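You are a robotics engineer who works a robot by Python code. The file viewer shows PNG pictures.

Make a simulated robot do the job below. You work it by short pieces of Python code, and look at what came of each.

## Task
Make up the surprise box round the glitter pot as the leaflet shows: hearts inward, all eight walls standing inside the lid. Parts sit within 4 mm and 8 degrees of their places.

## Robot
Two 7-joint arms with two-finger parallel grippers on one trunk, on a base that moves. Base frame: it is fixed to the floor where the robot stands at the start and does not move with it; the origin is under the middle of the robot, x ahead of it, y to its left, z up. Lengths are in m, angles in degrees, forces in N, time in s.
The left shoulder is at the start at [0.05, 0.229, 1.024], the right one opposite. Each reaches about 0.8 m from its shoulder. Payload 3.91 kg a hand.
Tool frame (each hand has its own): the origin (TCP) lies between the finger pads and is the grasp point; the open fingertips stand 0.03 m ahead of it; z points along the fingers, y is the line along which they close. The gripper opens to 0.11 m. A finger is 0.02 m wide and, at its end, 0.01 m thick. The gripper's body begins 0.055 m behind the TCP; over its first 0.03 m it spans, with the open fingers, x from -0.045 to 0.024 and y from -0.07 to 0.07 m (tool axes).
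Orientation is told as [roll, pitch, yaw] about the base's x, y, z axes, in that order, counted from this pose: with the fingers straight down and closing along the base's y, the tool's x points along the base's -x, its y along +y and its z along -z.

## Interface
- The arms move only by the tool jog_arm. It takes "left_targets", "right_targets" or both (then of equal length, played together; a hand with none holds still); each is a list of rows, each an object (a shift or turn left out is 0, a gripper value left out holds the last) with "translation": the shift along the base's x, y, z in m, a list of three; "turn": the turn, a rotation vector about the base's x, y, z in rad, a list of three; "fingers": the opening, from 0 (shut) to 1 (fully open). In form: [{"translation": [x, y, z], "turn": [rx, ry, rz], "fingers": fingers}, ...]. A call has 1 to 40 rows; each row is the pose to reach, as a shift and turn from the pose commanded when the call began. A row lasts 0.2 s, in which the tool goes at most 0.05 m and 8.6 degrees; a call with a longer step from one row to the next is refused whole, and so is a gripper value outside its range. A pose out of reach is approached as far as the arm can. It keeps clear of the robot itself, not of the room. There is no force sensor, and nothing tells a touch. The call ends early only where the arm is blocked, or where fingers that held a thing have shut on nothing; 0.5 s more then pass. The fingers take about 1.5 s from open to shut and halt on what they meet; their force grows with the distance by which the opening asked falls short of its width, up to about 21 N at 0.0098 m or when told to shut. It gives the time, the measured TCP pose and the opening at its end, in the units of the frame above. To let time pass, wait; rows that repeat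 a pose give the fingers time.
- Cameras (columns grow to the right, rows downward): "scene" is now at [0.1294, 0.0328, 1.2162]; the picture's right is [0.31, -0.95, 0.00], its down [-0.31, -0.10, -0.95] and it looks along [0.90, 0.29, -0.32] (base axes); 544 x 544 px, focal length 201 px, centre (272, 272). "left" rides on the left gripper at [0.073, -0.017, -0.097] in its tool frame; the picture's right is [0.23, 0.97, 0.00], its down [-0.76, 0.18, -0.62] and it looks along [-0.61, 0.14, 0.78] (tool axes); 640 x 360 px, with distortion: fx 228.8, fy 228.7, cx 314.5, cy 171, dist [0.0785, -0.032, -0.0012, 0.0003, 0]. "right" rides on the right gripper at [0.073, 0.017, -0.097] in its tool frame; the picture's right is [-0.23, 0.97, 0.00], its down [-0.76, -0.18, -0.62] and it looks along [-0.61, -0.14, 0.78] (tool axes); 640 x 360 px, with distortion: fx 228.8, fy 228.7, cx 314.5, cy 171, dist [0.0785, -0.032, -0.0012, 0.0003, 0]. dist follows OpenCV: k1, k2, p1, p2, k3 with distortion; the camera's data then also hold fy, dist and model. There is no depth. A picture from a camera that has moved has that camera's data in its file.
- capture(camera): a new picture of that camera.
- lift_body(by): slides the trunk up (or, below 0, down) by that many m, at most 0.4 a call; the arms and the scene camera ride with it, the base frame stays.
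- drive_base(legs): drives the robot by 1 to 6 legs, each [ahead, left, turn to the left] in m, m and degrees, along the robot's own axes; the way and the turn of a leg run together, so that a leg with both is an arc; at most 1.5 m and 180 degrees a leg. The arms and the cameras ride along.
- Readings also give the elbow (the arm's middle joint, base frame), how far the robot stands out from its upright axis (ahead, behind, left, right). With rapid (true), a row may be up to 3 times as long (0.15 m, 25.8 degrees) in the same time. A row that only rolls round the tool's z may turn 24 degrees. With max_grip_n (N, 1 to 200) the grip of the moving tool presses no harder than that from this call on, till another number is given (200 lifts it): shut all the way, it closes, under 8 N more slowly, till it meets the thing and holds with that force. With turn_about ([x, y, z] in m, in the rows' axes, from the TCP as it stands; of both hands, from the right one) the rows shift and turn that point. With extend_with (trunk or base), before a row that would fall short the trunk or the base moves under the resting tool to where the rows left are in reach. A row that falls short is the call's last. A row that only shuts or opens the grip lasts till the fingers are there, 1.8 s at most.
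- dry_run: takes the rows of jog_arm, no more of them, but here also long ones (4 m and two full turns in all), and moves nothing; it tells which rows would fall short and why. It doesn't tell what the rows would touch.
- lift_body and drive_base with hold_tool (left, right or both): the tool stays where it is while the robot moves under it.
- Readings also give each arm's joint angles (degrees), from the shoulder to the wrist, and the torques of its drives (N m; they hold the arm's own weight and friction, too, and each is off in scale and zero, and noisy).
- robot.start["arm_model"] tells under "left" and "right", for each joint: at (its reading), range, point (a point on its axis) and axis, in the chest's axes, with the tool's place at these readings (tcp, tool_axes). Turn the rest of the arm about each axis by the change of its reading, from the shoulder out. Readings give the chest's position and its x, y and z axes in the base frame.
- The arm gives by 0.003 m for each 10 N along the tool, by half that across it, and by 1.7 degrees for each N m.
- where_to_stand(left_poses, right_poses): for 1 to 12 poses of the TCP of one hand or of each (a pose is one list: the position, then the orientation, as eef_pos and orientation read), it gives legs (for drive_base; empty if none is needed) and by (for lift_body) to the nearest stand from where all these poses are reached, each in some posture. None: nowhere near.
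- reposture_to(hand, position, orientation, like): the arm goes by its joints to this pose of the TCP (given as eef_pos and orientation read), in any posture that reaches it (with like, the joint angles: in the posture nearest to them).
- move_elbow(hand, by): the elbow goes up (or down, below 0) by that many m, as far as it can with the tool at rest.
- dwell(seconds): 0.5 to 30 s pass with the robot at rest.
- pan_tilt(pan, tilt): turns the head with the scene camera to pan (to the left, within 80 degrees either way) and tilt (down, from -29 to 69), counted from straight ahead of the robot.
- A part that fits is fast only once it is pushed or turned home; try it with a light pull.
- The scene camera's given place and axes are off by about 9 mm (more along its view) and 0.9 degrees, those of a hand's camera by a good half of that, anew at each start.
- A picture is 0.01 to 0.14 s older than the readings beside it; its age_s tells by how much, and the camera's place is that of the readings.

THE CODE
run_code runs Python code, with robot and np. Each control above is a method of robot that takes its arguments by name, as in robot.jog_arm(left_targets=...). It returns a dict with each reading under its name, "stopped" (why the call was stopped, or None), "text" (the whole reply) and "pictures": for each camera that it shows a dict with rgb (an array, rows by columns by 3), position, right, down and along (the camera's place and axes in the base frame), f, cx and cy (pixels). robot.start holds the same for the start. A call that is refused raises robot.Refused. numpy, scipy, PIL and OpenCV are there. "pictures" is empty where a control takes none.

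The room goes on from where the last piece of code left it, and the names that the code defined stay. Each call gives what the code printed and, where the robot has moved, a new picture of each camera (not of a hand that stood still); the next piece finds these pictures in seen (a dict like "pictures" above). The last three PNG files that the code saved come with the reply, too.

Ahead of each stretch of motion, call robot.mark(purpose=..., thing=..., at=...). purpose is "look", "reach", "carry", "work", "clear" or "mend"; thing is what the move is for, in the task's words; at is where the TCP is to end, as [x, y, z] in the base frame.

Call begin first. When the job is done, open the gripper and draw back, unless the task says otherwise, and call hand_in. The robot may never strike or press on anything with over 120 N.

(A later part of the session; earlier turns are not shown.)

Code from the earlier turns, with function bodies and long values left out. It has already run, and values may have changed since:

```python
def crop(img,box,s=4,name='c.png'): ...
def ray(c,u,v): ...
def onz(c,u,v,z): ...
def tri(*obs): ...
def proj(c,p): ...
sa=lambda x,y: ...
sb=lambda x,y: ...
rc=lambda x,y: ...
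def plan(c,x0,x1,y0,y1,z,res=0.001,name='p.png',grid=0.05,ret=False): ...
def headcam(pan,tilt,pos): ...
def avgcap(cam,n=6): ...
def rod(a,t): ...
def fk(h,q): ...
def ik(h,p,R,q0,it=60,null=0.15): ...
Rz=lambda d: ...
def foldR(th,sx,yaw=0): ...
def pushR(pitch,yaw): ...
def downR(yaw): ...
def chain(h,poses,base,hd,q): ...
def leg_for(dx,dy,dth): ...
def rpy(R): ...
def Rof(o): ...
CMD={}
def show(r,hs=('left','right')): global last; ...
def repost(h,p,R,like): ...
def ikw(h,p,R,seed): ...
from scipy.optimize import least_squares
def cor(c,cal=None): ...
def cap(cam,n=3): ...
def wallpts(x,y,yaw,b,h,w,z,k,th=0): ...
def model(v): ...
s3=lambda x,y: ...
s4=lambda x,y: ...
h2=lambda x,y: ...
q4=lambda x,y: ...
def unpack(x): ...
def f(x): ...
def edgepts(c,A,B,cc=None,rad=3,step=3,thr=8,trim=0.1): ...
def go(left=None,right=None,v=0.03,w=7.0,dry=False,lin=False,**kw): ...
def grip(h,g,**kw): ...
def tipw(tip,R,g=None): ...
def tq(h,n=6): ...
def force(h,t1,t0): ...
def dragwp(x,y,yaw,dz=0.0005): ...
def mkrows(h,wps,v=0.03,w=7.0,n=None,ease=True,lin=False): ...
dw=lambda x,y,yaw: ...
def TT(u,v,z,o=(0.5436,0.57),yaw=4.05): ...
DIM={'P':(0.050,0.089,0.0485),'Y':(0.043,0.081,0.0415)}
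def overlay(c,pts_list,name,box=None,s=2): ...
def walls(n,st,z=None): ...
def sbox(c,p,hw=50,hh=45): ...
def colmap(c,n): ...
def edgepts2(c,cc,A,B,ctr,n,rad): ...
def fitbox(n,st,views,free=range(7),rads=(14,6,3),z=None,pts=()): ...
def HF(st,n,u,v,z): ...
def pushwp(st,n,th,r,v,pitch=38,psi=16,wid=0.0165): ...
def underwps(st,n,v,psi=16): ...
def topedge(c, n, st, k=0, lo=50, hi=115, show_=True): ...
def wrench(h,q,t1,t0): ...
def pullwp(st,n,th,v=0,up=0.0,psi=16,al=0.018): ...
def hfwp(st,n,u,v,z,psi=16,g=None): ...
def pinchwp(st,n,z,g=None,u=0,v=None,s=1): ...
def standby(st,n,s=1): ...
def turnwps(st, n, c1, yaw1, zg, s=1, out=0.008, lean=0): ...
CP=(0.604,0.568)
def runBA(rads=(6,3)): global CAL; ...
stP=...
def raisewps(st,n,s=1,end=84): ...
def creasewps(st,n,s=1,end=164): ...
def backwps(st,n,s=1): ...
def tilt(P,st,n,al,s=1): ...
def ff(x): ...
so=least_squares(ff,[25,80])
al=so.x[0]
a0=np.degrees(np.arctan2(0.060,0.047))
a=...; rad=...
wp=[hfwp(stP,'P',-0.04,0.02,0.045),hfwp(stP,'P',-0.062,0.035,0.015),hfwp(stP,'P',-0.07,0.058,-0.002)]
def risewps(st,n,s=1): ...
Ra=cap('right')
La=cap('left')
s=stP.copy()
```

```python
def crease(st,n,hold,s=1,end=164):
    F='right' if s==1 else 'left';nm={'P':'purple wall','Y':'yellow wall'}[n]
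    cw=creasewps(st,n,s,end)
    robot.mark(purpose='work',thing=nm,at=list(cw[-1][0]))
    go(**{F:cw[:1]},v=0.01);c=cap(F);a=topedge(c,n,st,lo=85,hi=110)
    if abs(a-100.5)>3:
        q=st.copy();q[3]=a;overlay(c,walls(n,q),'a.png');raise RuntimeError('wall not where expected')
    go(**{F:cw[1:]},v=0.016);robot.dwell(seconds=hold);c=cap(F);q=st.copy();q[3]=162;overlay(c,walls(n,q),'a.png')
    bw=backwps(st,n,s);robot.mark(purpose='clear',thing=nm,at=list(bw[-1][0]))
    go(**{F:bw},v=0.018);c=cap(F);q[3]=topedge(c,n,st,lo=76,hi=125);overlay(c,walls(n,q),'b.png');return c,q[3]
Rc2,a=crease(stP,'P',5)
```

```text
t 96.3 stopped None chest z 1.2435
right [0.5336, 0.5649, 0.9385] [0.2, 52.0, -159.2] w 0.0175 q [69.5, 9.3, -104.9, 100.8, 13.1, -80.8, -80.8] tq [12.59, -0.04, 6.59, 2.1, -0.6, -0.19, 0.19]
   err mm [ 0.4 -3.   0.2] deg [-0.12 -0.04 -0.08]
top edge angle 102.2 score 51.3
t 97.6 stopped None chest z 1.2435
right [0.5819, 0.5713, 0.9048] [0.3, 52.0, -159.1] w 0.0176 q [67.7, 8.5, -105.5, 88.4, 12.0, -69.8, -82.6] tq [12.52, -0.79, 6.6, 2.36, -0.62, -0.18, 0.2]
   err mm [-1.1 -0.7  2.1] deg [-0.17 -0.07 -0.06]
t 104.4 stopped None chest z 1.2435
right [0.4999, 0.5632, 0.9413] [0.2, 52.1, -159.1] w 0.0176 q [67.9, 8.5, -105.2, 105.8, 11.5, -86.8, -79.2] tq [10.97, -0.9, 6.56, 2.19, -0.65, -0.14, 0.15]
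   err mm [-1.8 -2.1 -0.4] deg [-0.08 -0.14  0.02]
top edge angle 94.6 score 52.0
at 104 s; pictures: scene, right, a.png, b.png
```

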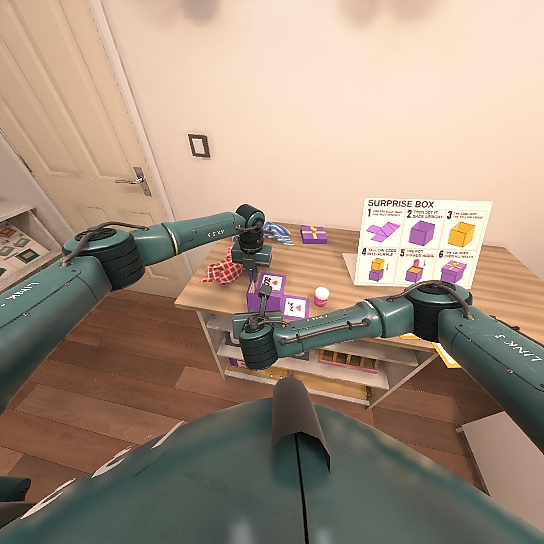

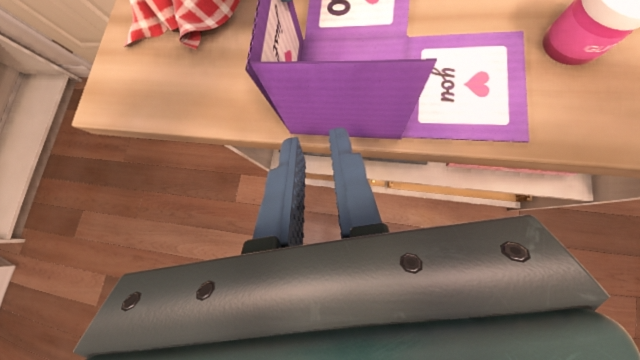

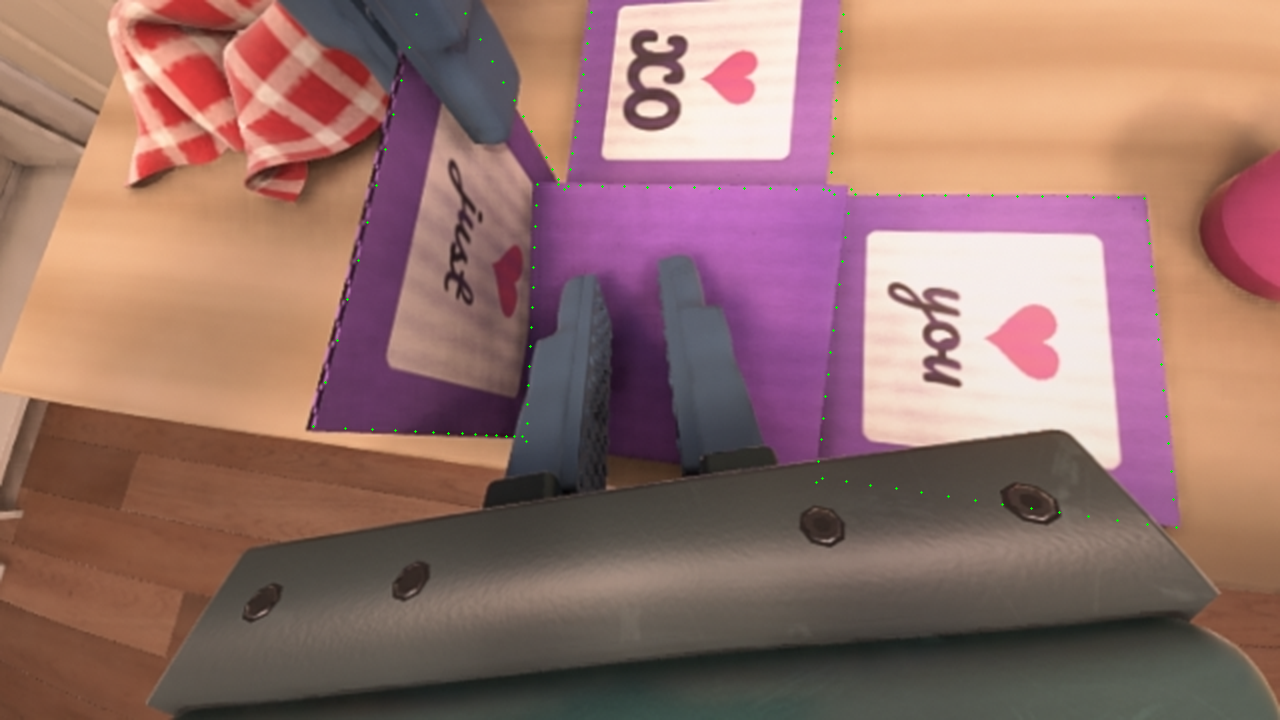

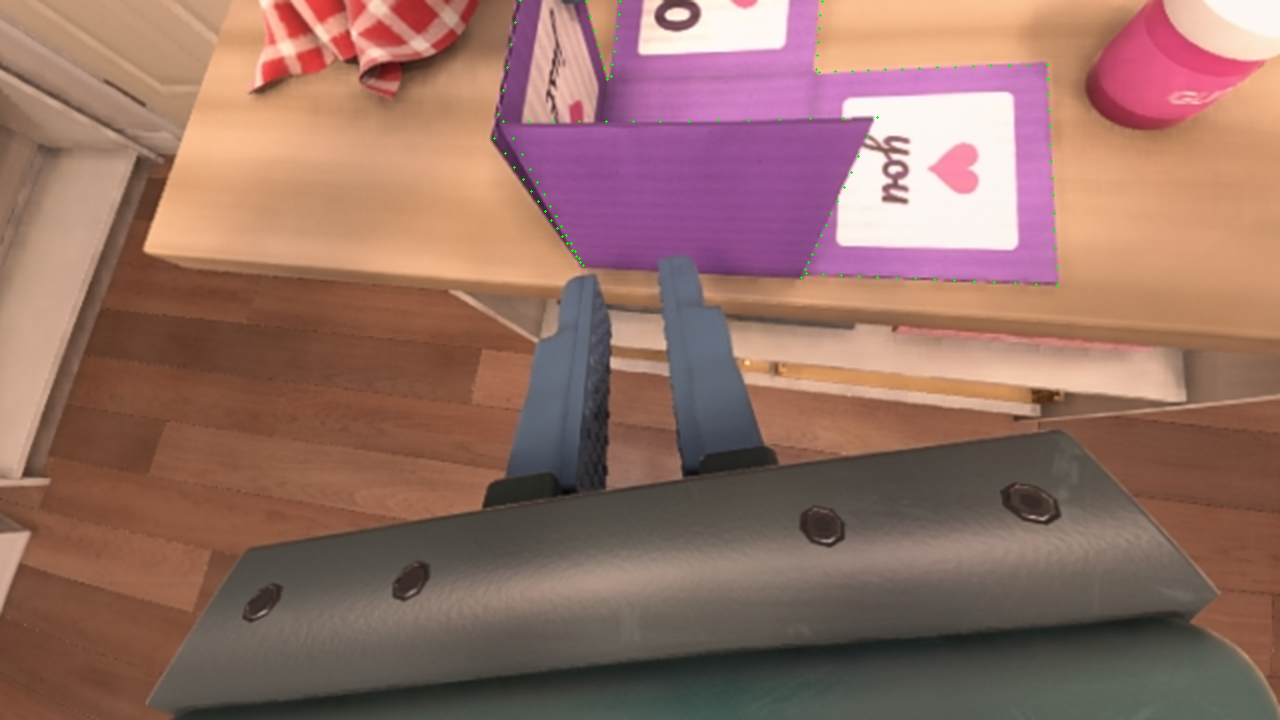

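```python
def regrip(st,n,a,s=1):
    H,F=('left','right') if s==1 else ('right','left');b,h,w=DIM[n];zg=h-0.0255;nm={'P':'purple wall','Y':'yellow wall'}[n]
    p,R=CMD[H];u0=float(np.clip(-h*np.cos(np.radians(a))*0.8,-0.012,0.015))
    robot.mark(purpose='clear',thing=nm,at=list(p+[0,0,0.04]))
    grip(H,0.22)
    mid=tipw(HF(st,n,b-0.008,(b-0.008)*s,h+0.018),downR(180+45*s+st[2]),0.28)
    robot.mark(purpose='reach',thing=nm,at=list(pinchwp(st,n,zg,s=s)[0]))
    go(**{H:[(p+[0,0,0.018],R,0.25),(p+[0,0,0.036],Rz(4*s)@R,0.27),mid,pinchwp(st,n,h+0.012,u=u0,s=s)],F:[standby(st,n,s)]},v=0.025)
    return cap(H)
def pinchturn(st,n,a,C,yaw,s=1):
    H='left' if s==1 else 'right';b,h,w=DIM[n];zg=h-0.0255;nm={'P':'purple','Y':'yellow'}[n];u0=float(np.clip(-h*np.cos(np.radians(a))*0.8,-0.012,0.015))
    robot.mark(purpose='work',thing=nm+' wall',at=list(pinchwp(st,n,zg,s=s)[0]))
    go(**{H:[pinchwp(st,n,h-0.008,u=u0,s=s),pinchwp(st,n,zg+0.003,0.17,u=u0*.4,s=s),pinchwp(st,n,zg,0.12,s=s)]},v=0.011);r=grip(H,0)
    dz=r[H+'_eef_pos'][2]-CMD[H][0][2]
    if C is None: return
    wp=turnwps(st,n,C,yaw,zg+dz,s=s)
    robot.mark(purpose='carry',thing=nm+' cross',at=list(wp[-1][0]));go(**{H:wp},v=0.02)
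L15=regrip(stP,'P',a)
stP[3]=a;stP=fitbox('P',stP,[(L15,[(2,0),(2,1),(2,2),(1,1)]),(cap('scene'),[(1,0),(1,1),(1,2),(2,0),(2,1)])],free=[0,1,2],rads=(6,3))
topedge(L15,'P',stP,0,80,105);stP[6]=topedge(L15,'P',stP,3,80,105);overlay(L15,walls('P',stP),'a.png');
```

```text
t 105.2 stopped None chest z 1.2435
left [0.6348, 0.6211, 0.9553] [0.1, -0.1, -175.0] w 0.0236 q [78.9, 12.8, -89.1, 56.3, -98.1, 82.8, 37.0] tq [16.06, -0.21, 5.38, 1.05, 0.03, 0.09, -0.06]
   err mm [ 0.7 -0.3  1.6] deg [-0.11  0.09  0.  ]
t 108.7 stopped None chest z 1.2436
left [0.5565, 0.5989, 0.9934] [0.3, -0.1, -85.4] w 0.0298 q [79.9, 23.5, -86.5, 85.3, -99.4, 88.6, 144.3] tq [14.54, 0.24, 6.4, 0.93, 0.11, 0.15, -0.11]
   err mm [-1.3 -0.3  0.2] deg [-0.08 -0.31 -0.12]
right [0.4023, 0.5545, 0.9148] [0.2, 52.1, -159.2] w 0.0176 q [60.5, 2.1, -112.1, 112.0, 4.8, -100.5, -71.7] tq [9.11, -1.72, 5.81, 2.99, -0.58, -0.33, 0.08]
   err mm [-0.7 -0.7 -0.4] deg [-0.08 -0.14 -0.08]
fit [ 0.6072  0.5675  4.8983 94.6    -0.4422  3.1525 90.    ] [(80, 0.2), (39, 0.52)]
top edge angle 93.8 score 71.5
top edge angle 90.2 score 88.7
at 109 s; pictures: scene, right, left, a.png
```

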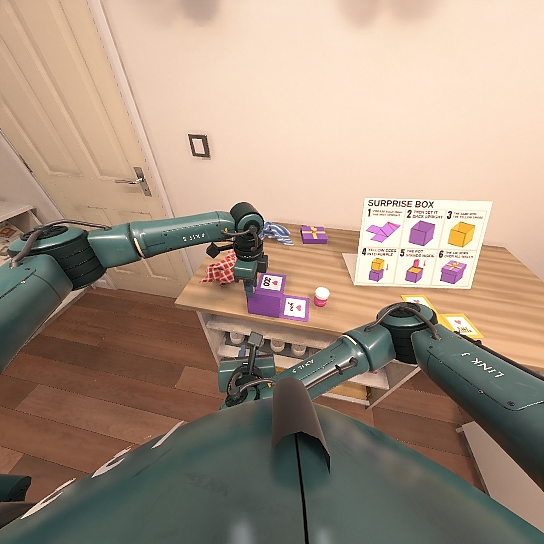

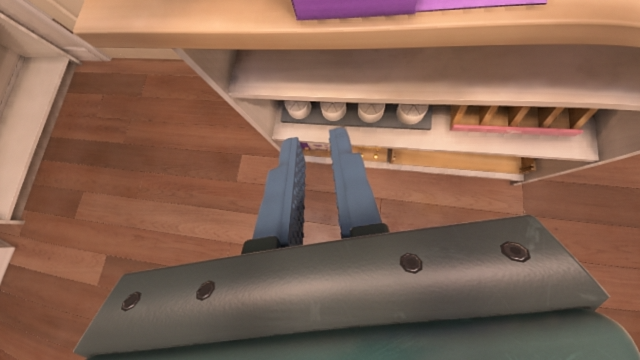

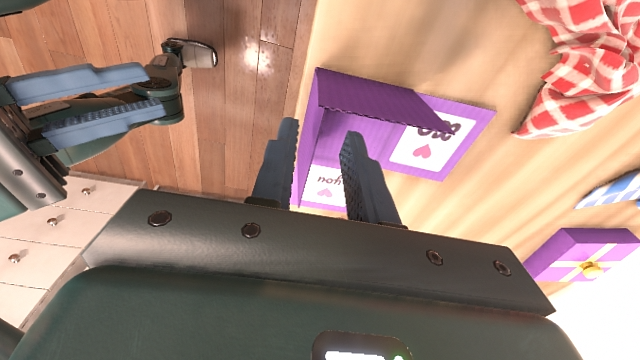

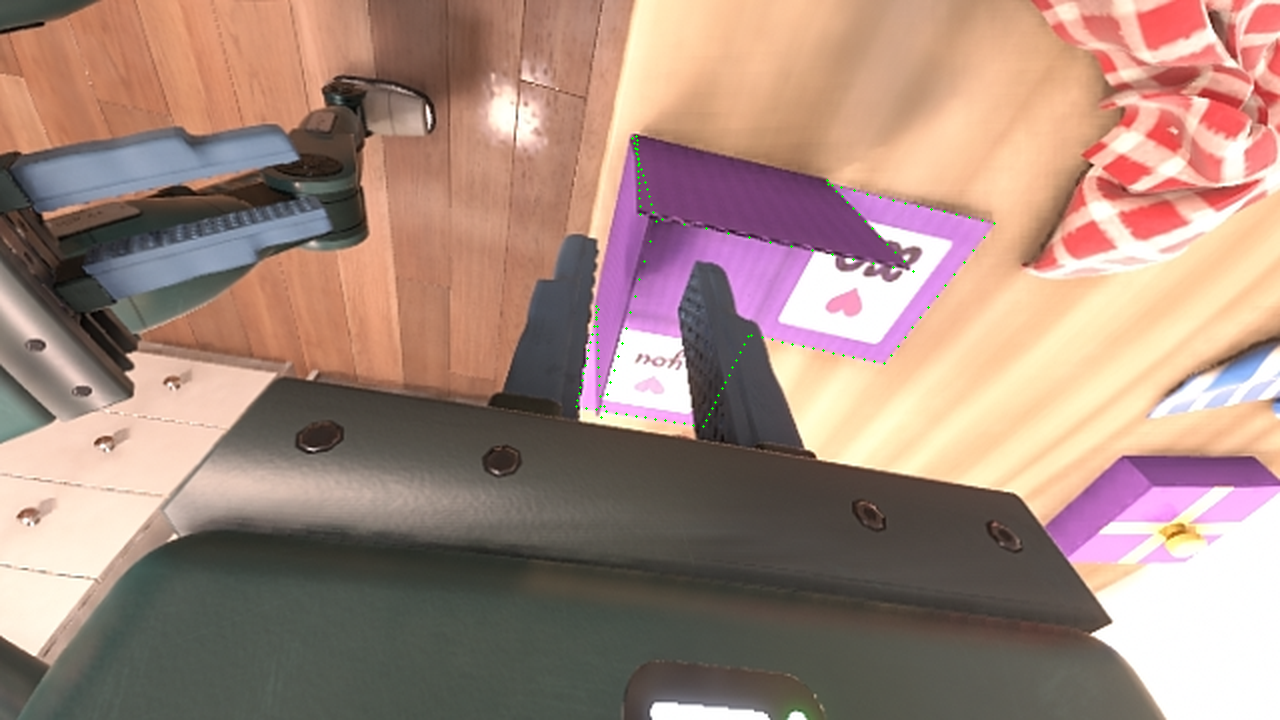

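```python
pinchturn(stP,'P',93.8,CP,5)
L14=cap('left');R14=cap('right');S14=cap('scene')
stP=fitbox('P',[*CP,5,0,3,90,90],[(S14,[(0,0),(0,1),(0,2),(1,0),(1,1),(1,2)]),(R14,[(0,0),(0,1),(0,2)]),(L14,[(1,2),(1,0),(1,1),(2,3),(2,0)])],free=range(5),rads=(8,4,2.5))
stP[5]=topedge(L14,'P',stP,2,80,100)
overlay(L14,walls('P',stP),'a.png');overlay(R14,walls('P',stP),'b.png');
```

```text
t 110.0 stopped None chest z 1.2436
left [0.553, 0.5975, 0.9549] [0.1, 0.1, -85.1] w 0.0129 q [76.3, 23.2, -88.4, 84.7, -102.3, 85.0, 144.9] tq [14.1, 0.54, 6.24, 1.79, -0.03, 0.05, -0.03]
   err mm [-0.9 -0.1 -0.8] deg [ 0.11 -0.09  0.  ]
t 110.6 stopped None chest z 1.2436
left [0.5529, 0.5975, 0.9549] [0.1, 0.1, -85.1] w 0.0009 q [76.4, 23.2, -88.4, 84.8, -102.3, 85.0, 144.9] tq [14.24, 0.35, 6.3, 1.51, 0.05, 0.13, -0.07]
   err mm [-1.  -0.1 -0.8] deg [ 0.11 -0.09  0.  ]
t 113.9 stopped None chest z 1.2436
left [0.6341, 0.6228, 0.9554] [0.1, 0.1, -175.1] w 0.0007 q [79.6, 12.9, -90.3, 56.5, -97.1, 82.3, 37.1] tq [16.18, -0.11, 5.32, 0.58, -0.04, -0.02, -0.04]
   err mm [0.  1.4 0.5] deg [-0.09 -0.11 -0.1 ]
fit [ 0.6053  0.5695  4.6939  0.2872  4.3164 90.     90.    ] [(49, 0.24), (60, 0.22), (98, 0.25)]
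top edge angle 91.0 score 148.5
at 114 s; pictures: scene, left, a.png, b.png
```

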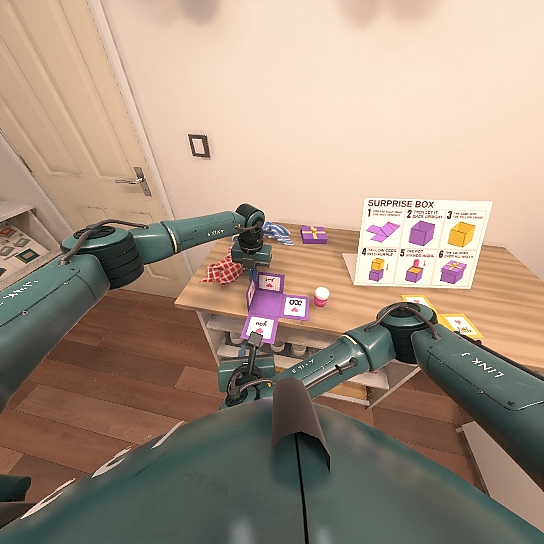

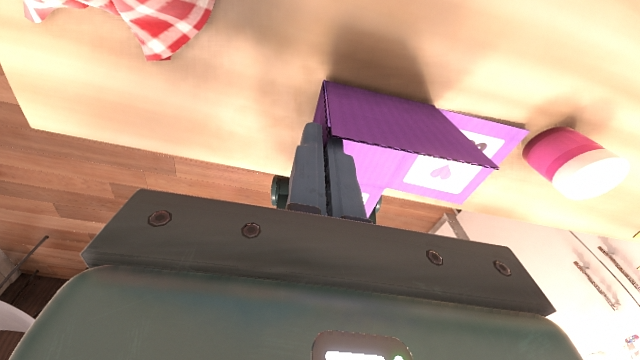

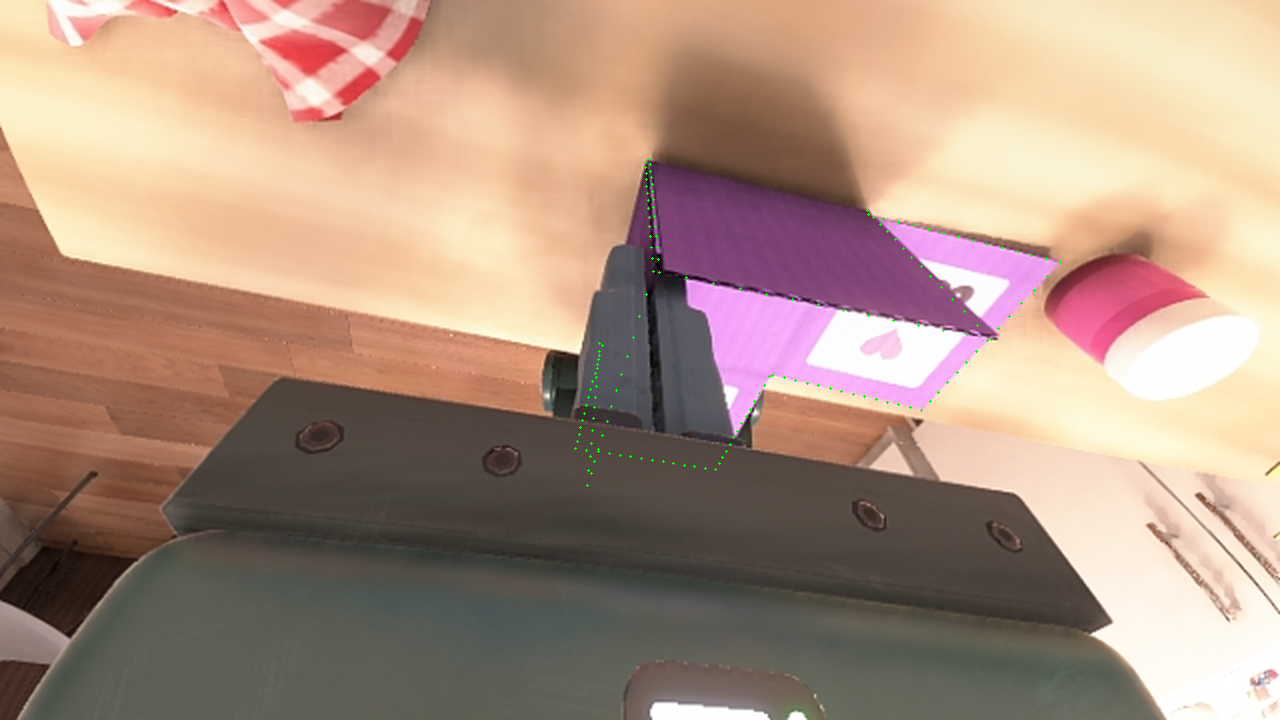

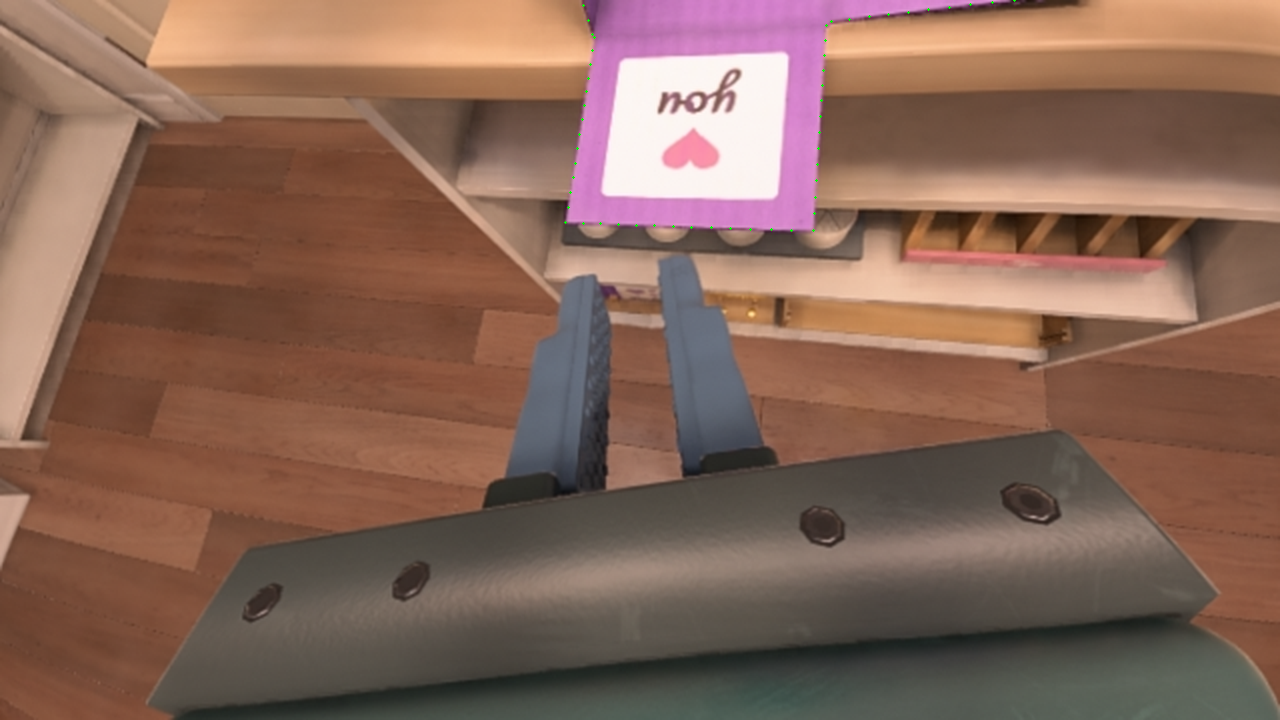

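```python
def rampwp(st,n,th,s=1,al=0.02):
    b,h,w=DIM[n];R=pushR(38,16*s);t=np.radians(th);e=np.array([-h*np.cos(t),(w-0.009)*s,h*np.sin(t)])
    p=e+al*R[:,2]-0.0105*R[:,0]+0.012*s*Rz(16*s)[:,1];return tipw(HF(st,n,*p),Rz(st[2])@R)
def liftwall(st,n,s=1):
    F='right' if s==1 else 'left';b,h,w=DIM[n];nm={'P':'purple wall','Y':'yellow wall'}[n]
    wp=[hfwp(st,n,-h-0.021,(w-0.002)*s,-0.005,16*s),hfwp(st,n,-h-0.006,(w+0.005)*s,-0.03,16*s),rampwp(st,n,-6,s),rampwp(st,n,9,s),rampwp(st,n,23,s,0.019)]+risewps(st,n,s)
    robot.mark(purpose='work',thing=nm,at=list(creasewps(st,n,s)[-1][0]))
    go(**{F:wp},v=0.015);c=cap(F);q=st.copy();q[3]=topedge(c,n,st,lo=70);overlay(c,walls(n,q),'c.png')
    # is the base still flat? the far side of the wall must be where the model has it
    W=walls(n,q)[0];i=2 if s==1 else 0;cc=cor(c);e=edgepts2(c,cc,W[i],W[i+1],W.mean(0),n,6)
    d=[(p-proj(cc,W[i]+(W[i+1]-W[i])*t)[0])@nn for t,p,nn in e];print('side edge px',np.round(d,1))
    return abs(q[3]-85)<2.5 and sum(abs(np.array(d))<3)>=3
ok=liftwall(stP,'P');print(ok)
if ok: Rc2,a=crease(stP,'P',5)
```

```text
t 118.0 stopped None chest z 1.2431
right [0.5152, 0.5713, 0.9389] [0.2, 52.1, -159.1] w 0.0171 q [68.6, 7.6, -105.2, 102.2, 12.5, -83.8, -79.8] tq [11.98, -0.94, 6.59, 1.98, -0.58, -0.28, 0.06]
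   err mm [ 1.  -0.2  0.7] deg [-0.08 -0.14  0.05]
top edge angle 85.8 score 60.2
side edge px [-3.8 -3.2 -3.  -2.8 -2.5 -2.2 -1.8 -2.  -1.8 -1.5 -1.2 -1.3 -1.  -5.3
 -3.3 -0.8 -0.8 -0.5]
True
t 119.0 stopped None chest z 1.2431
right [0.5324, 0.57, 0.9374] [0.3, 52.0, -159.2] w 0.0174 q [69.2, 8.8, -104.8, 100.4, 13.0, -81.0, -80.8] tq [11.93, -0.44, 6.53, 1.99, -0.75, -0.24, 0.08]
   err mm [-0.7  0.9 -0.9] deg [-0.17 -0.07 -0.13]
top edge angle 98.6 score 55.5
t 120.3 stopped None chest z 1.2431
right [0.5809, 0.5735, 0.9038] [0.3, 52.0, -159.1] w 0.0174 q [67.6, 8.1, -105.4, 88.0, 12.0, -69.7, -82.7] tq [12.05, -0.36, 6.37, 2.15, -0.65, -0.09, 0.1]
   err mm [-2.   0.3  1.1] deg [-0.17 -0.07 -0.03]
t 127.0 stopped None chest z 1.2431
right [0.5011, 0.5653, 0.9434] [0.3, 52.2, -159.2] w 0.0175 q [67.8, 8.3, -105.1, 105.5, 11.5, -86.7, -79.4] tq [11.41, -0.91, 6.51, 2.49, -0.61, -0.27, 0.18]
   err mm [-0.5 -1.2  1.7] deg [-0.1  -0.25 -0.13]
top edge angle 95.4 score 52.7
at 127 s; pictures: scene, right, c.png, a.png, b.png
```

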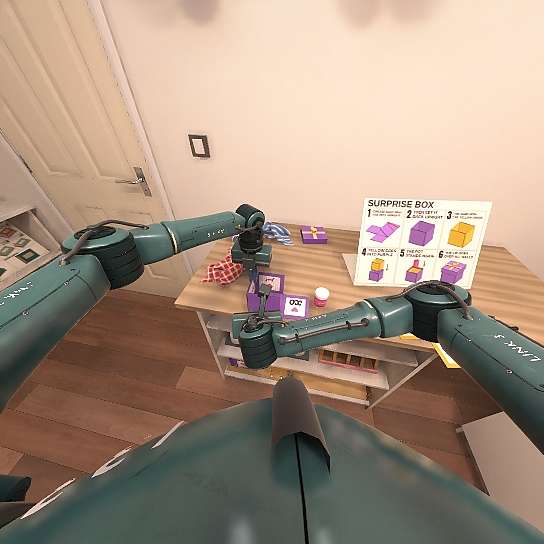

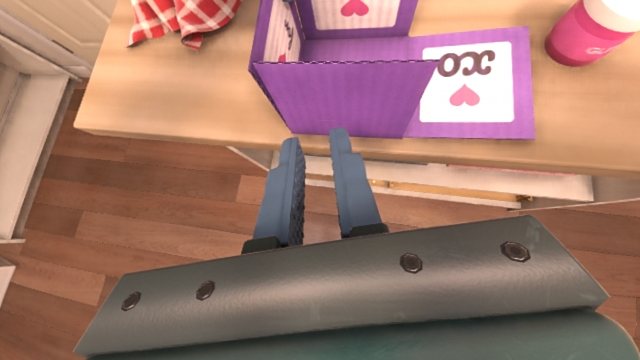

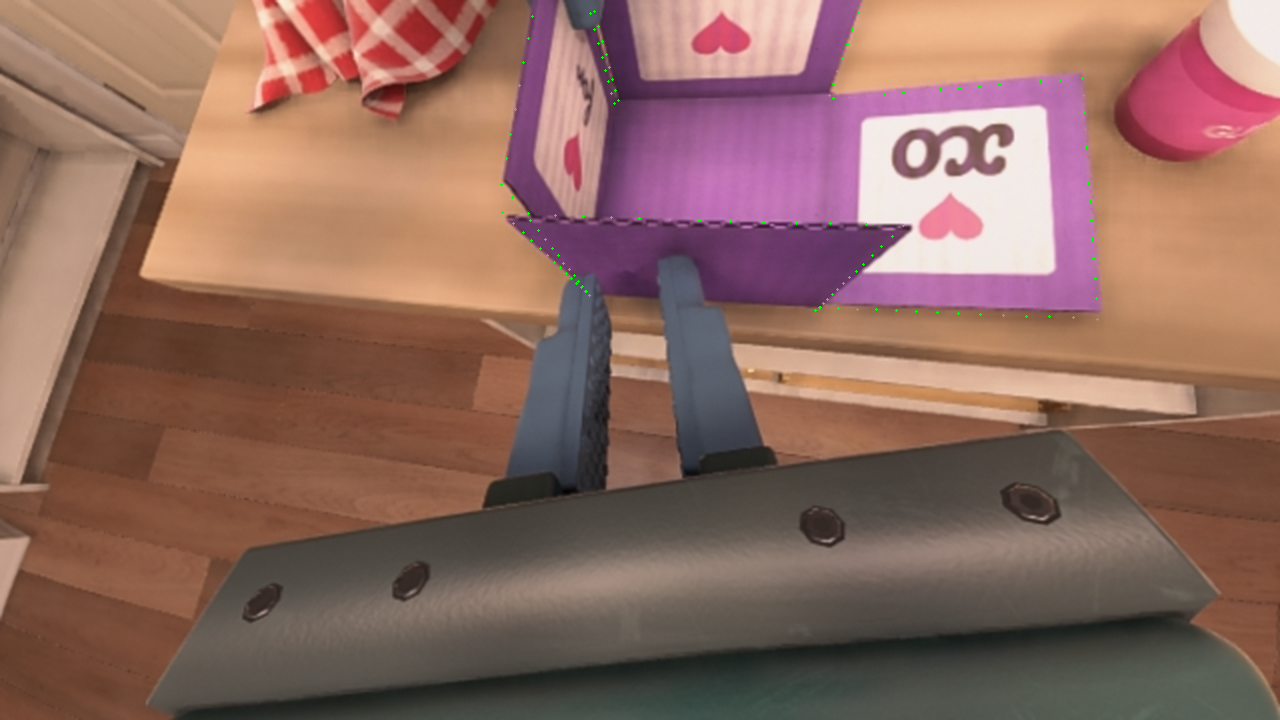

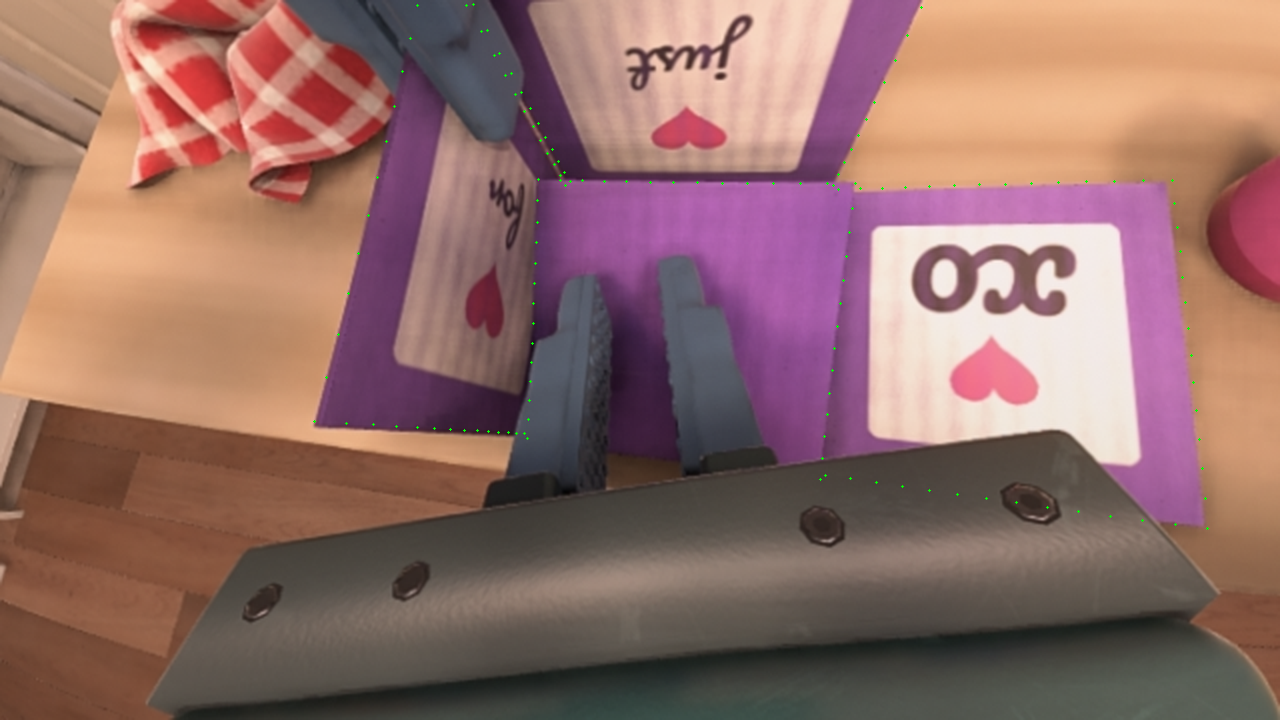

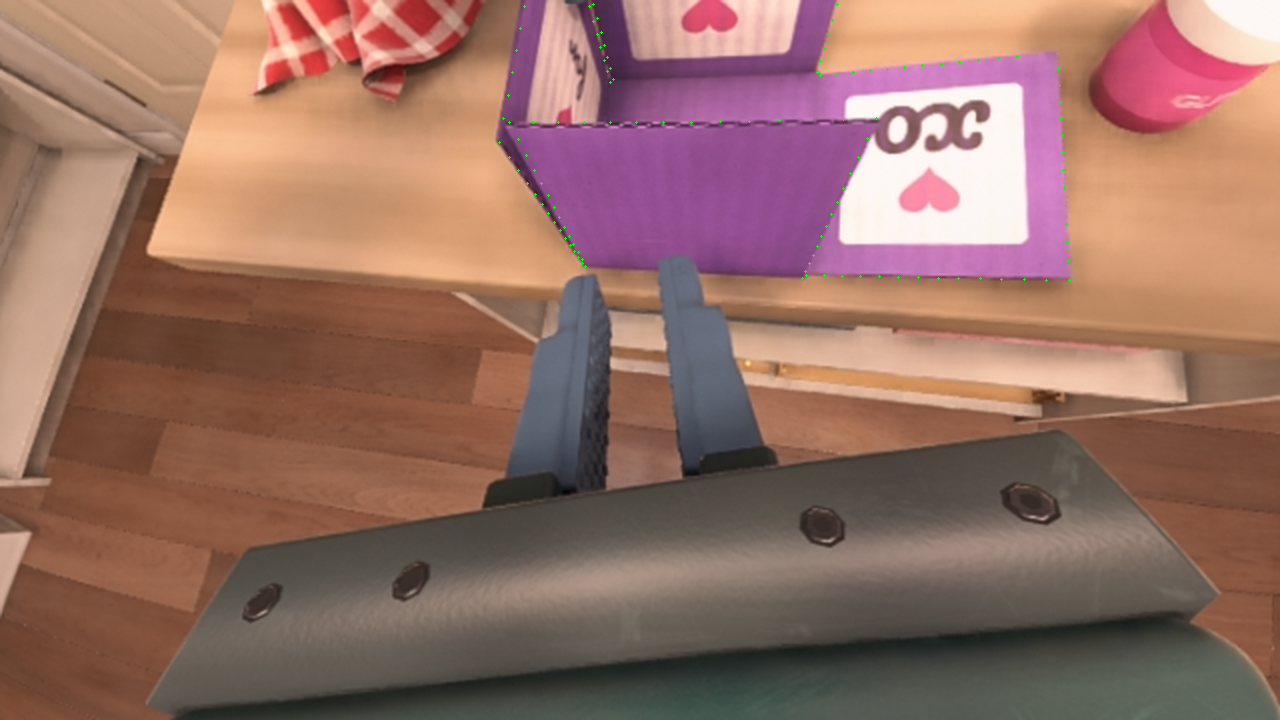

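```python
L15=regrip(stP,'P',a)
stP[3]=a;stP=fitbox('P',stP,[(L15,[(3,3),(0,3),(1,1)]),(cap('scene'),[(1,0),(1,1),(1,2),(0,3)]),(cap('right'),[(0,3),(0,0),(1,0),(1,1)])],free=[0,1,2],rads=(6,3))
for k in (0,2,3): stP[3+k]=topedge(L15,'P',stP,k,82,100)
overlay(L15,walls('P',stP),'a.png',(260,40,500,230),5);
```

```text
t 127.7 stopped None chest z 1.2431
left [0.6343, 0.6227, 0.9551] [0.0, -0.1, -175.0] w 0.0236 q [79.5, 12.8, -90.3, 56.4, -97.1, 82.2, 37.2] tq [16.06, -0.14, 5.36, 1.01, 0.01, 0.08, -0.05]
   err mm [0.2 1.3 0.2] deg [-0.01  0.1   0.  ]
t 131.2 stopped None chest z 1.2447
left [0.5584, 0.6005, 0.9946] [-0.2, 0.0, -85.4] w 0.0299 q [81.0, 23.5, -88.0, 84.6, -97.9, 87.7, 143.8] tq [14.1, 0.64, 6.13, 1.52, -0.05, 0.02, -0.01]
   err mm [-0.3  0.1  1.4] deg [-0.02  0.2  -0.09]
right [0.4036, 0.5547, 0.916] [0.3, 52.2, -159.3] w 0.0175 q [60.7, 1.9, -112.2, 112.0, 5.0, -100.6, -71.5] tq [8.99, -1.73, 5.52, 3.18, -0.55, -0.26, 0.09]
   err mm [ 0.7 -1.7  0.8] deg [-0.1  -0.25 -0.23]
fit [ 0.6046  0.5676  4.9386 95.4     4.3164 91.     90.    ] [(60, 0.2), (35, 0.28), (30, 0.83)]
top edge angle 87.4 score 82.4
top edge angle 89.2 score 132.8
top edge angle 90.8 score 44.1
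at 131 s; pictures: scene, right, left, a.png
```

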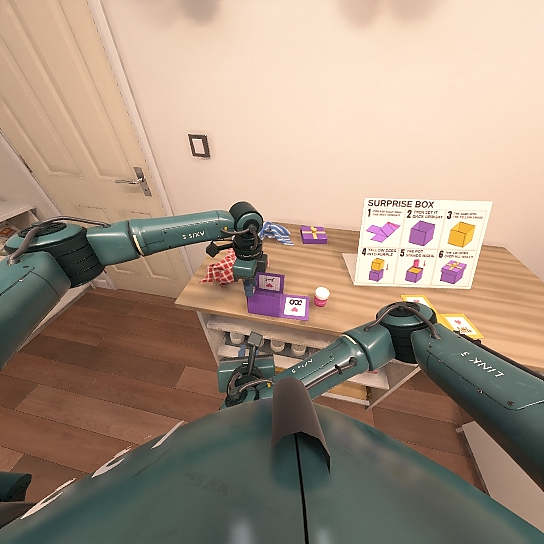

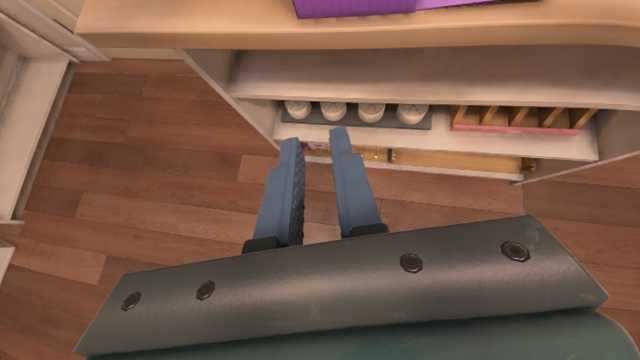

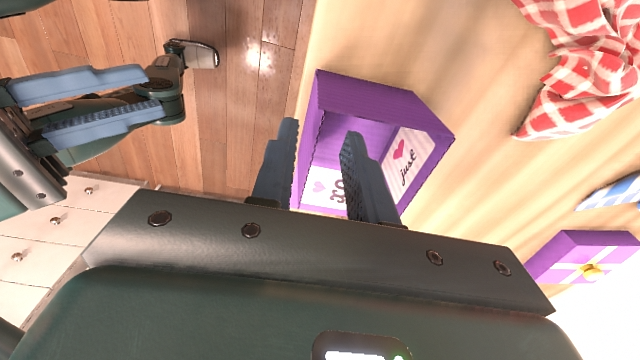

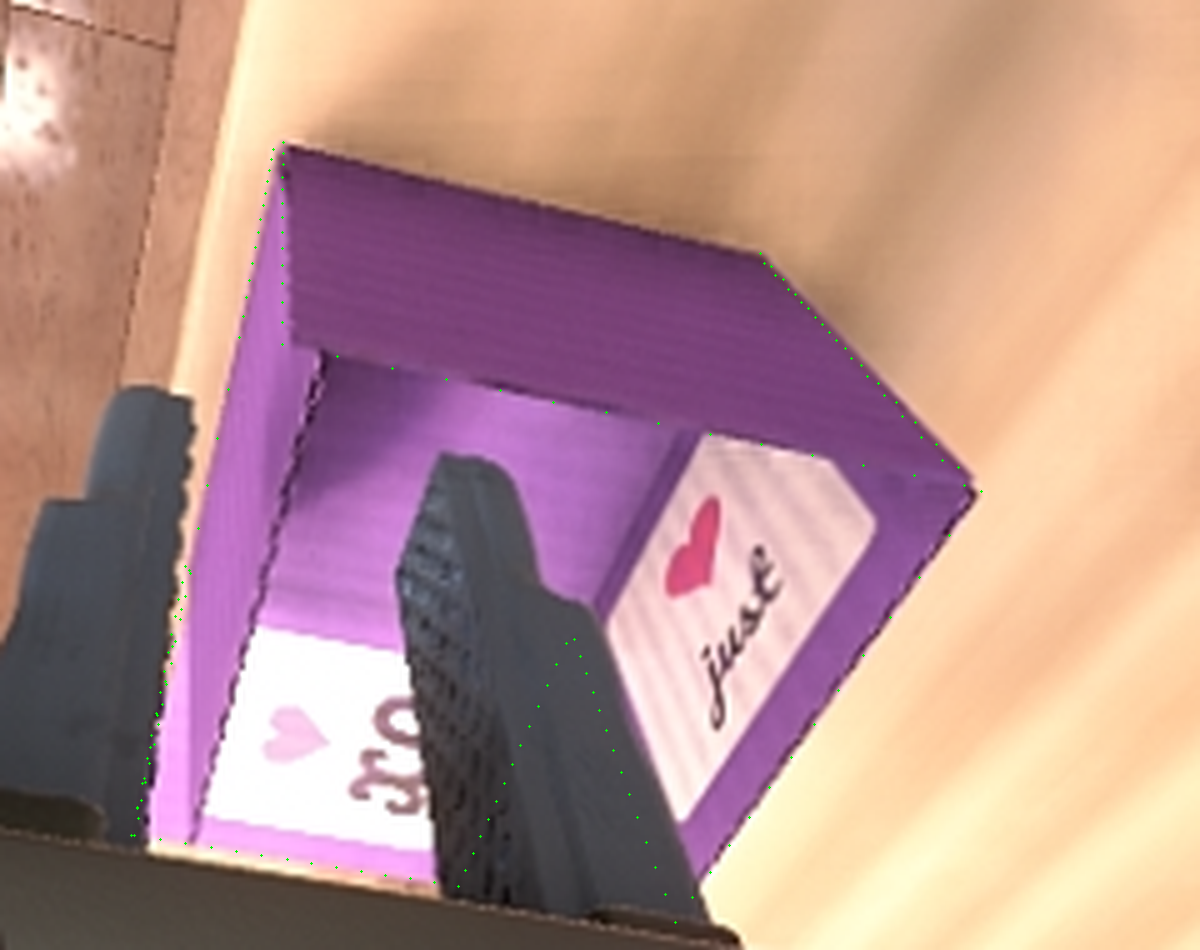

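```python
stP[0]=0.6055
pinchturn(stP,'P',95,CP,5)
L14=cap('left');R14=cap('right');S14=cap('scene')
stP=fitbox('P',[*CP,5,4,90,90,90],[(S14,[(0,0),(0,1),(0,2)]),(R14,[(0,0),(0,1),(0,2)]),(L14,[(2,3),(2,0)])],free=range(4),rads=(8,4,2.5))
stP[5]=topedge(L14,'P',stP,2,80,100);stP[4]=topedge(L14,'P',stP,1,80,100)
overlay(L14,walls('P',stP),'a.png');overlay(R14,walls('P',stP),'b.png')
assert np.linalg.norm(stP[:2]-CP)<0.005
print(liftwall(stP,'P'))
```

```text
t 132.6 stopped None chest z 1.2447
left [0.5523, 0.5983, 0.9568] [-0.1, -0.1, -85.0] w 0.0136 q [77.6, 23.3, -89.9, 84.7, -100.9, 84.3, 145.0] tq [13.91, 0.42, 6.28, 1.86, 0.03, 0.07, -0.05]
   err mm [0.2 0.6 1.1] deg [-0.11  0.09  0.06]
t 133.2 stopped None chest z 1.2447
left [0.5523, 0.5982, 0.9567] [-0.1, -0.1, -85.0] w 0.0007 q [77.6, 23.3, -89.9, 84.7, -100.9, 84.3, 145.0] tq [14.21, 0.44, 6.23, 1.4, 0.04, 0.12, -0.06]
   err mm [0.2 0.5 1. ] deg [-0.11  0.09  0.06]
t 136.4 stopped None chest z 1.2447
left [0.6328, 0.6199, 0.9576] [-0.1, -0.1, -174.7] w 0.0006 q [80.2, 12.7, -91.3, 56.7, -96.2, 82.0, 37.9] tq [16.15, 0.04, 5.38, 1.24, -0.07, -0.01, -0.02]
   err mm [-1.3 -1.5  0.9] deg [0.09 0.11 0.3 ]
fit [ 0.6054  0.5673  4.9147  2.5306 90.     90.     90.    ] [(23, 0.24), (60, 0.37), (40, 0.27)]
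top edge angle 90.6 score 76.7
top edge angle 89.8 score 53.9
t 140.1 stopped None chest z 1.2451
right [0.5136, 0.571, 0.9378] [0.2, 52.2, -159.2] w 0.0174 q [68.9, 7.7, -105.7, 102.5, 12.5, -83.8, -79.2] tq [11.17, -0.81, 6.6, 2.32, -0.71, -0.19, 0.06]
   err mm [-0.7  2.  -0.4] deg [-0.04 -0.23 -0.27]
top edge angle 84.8 score 31.5
side edge px [-1.5 -1.2 -1.3 -1.3 -1.  -1.  -1.  -1.  -0.7 -0.8 -0.8 -0.7 -0.5 -0.5
 -0.5 -0.5 -0.5 -0.2 -0.2 -0.5]
True
at 140 s; pictures: scene, right, left, a.png, b.png, c.png
```

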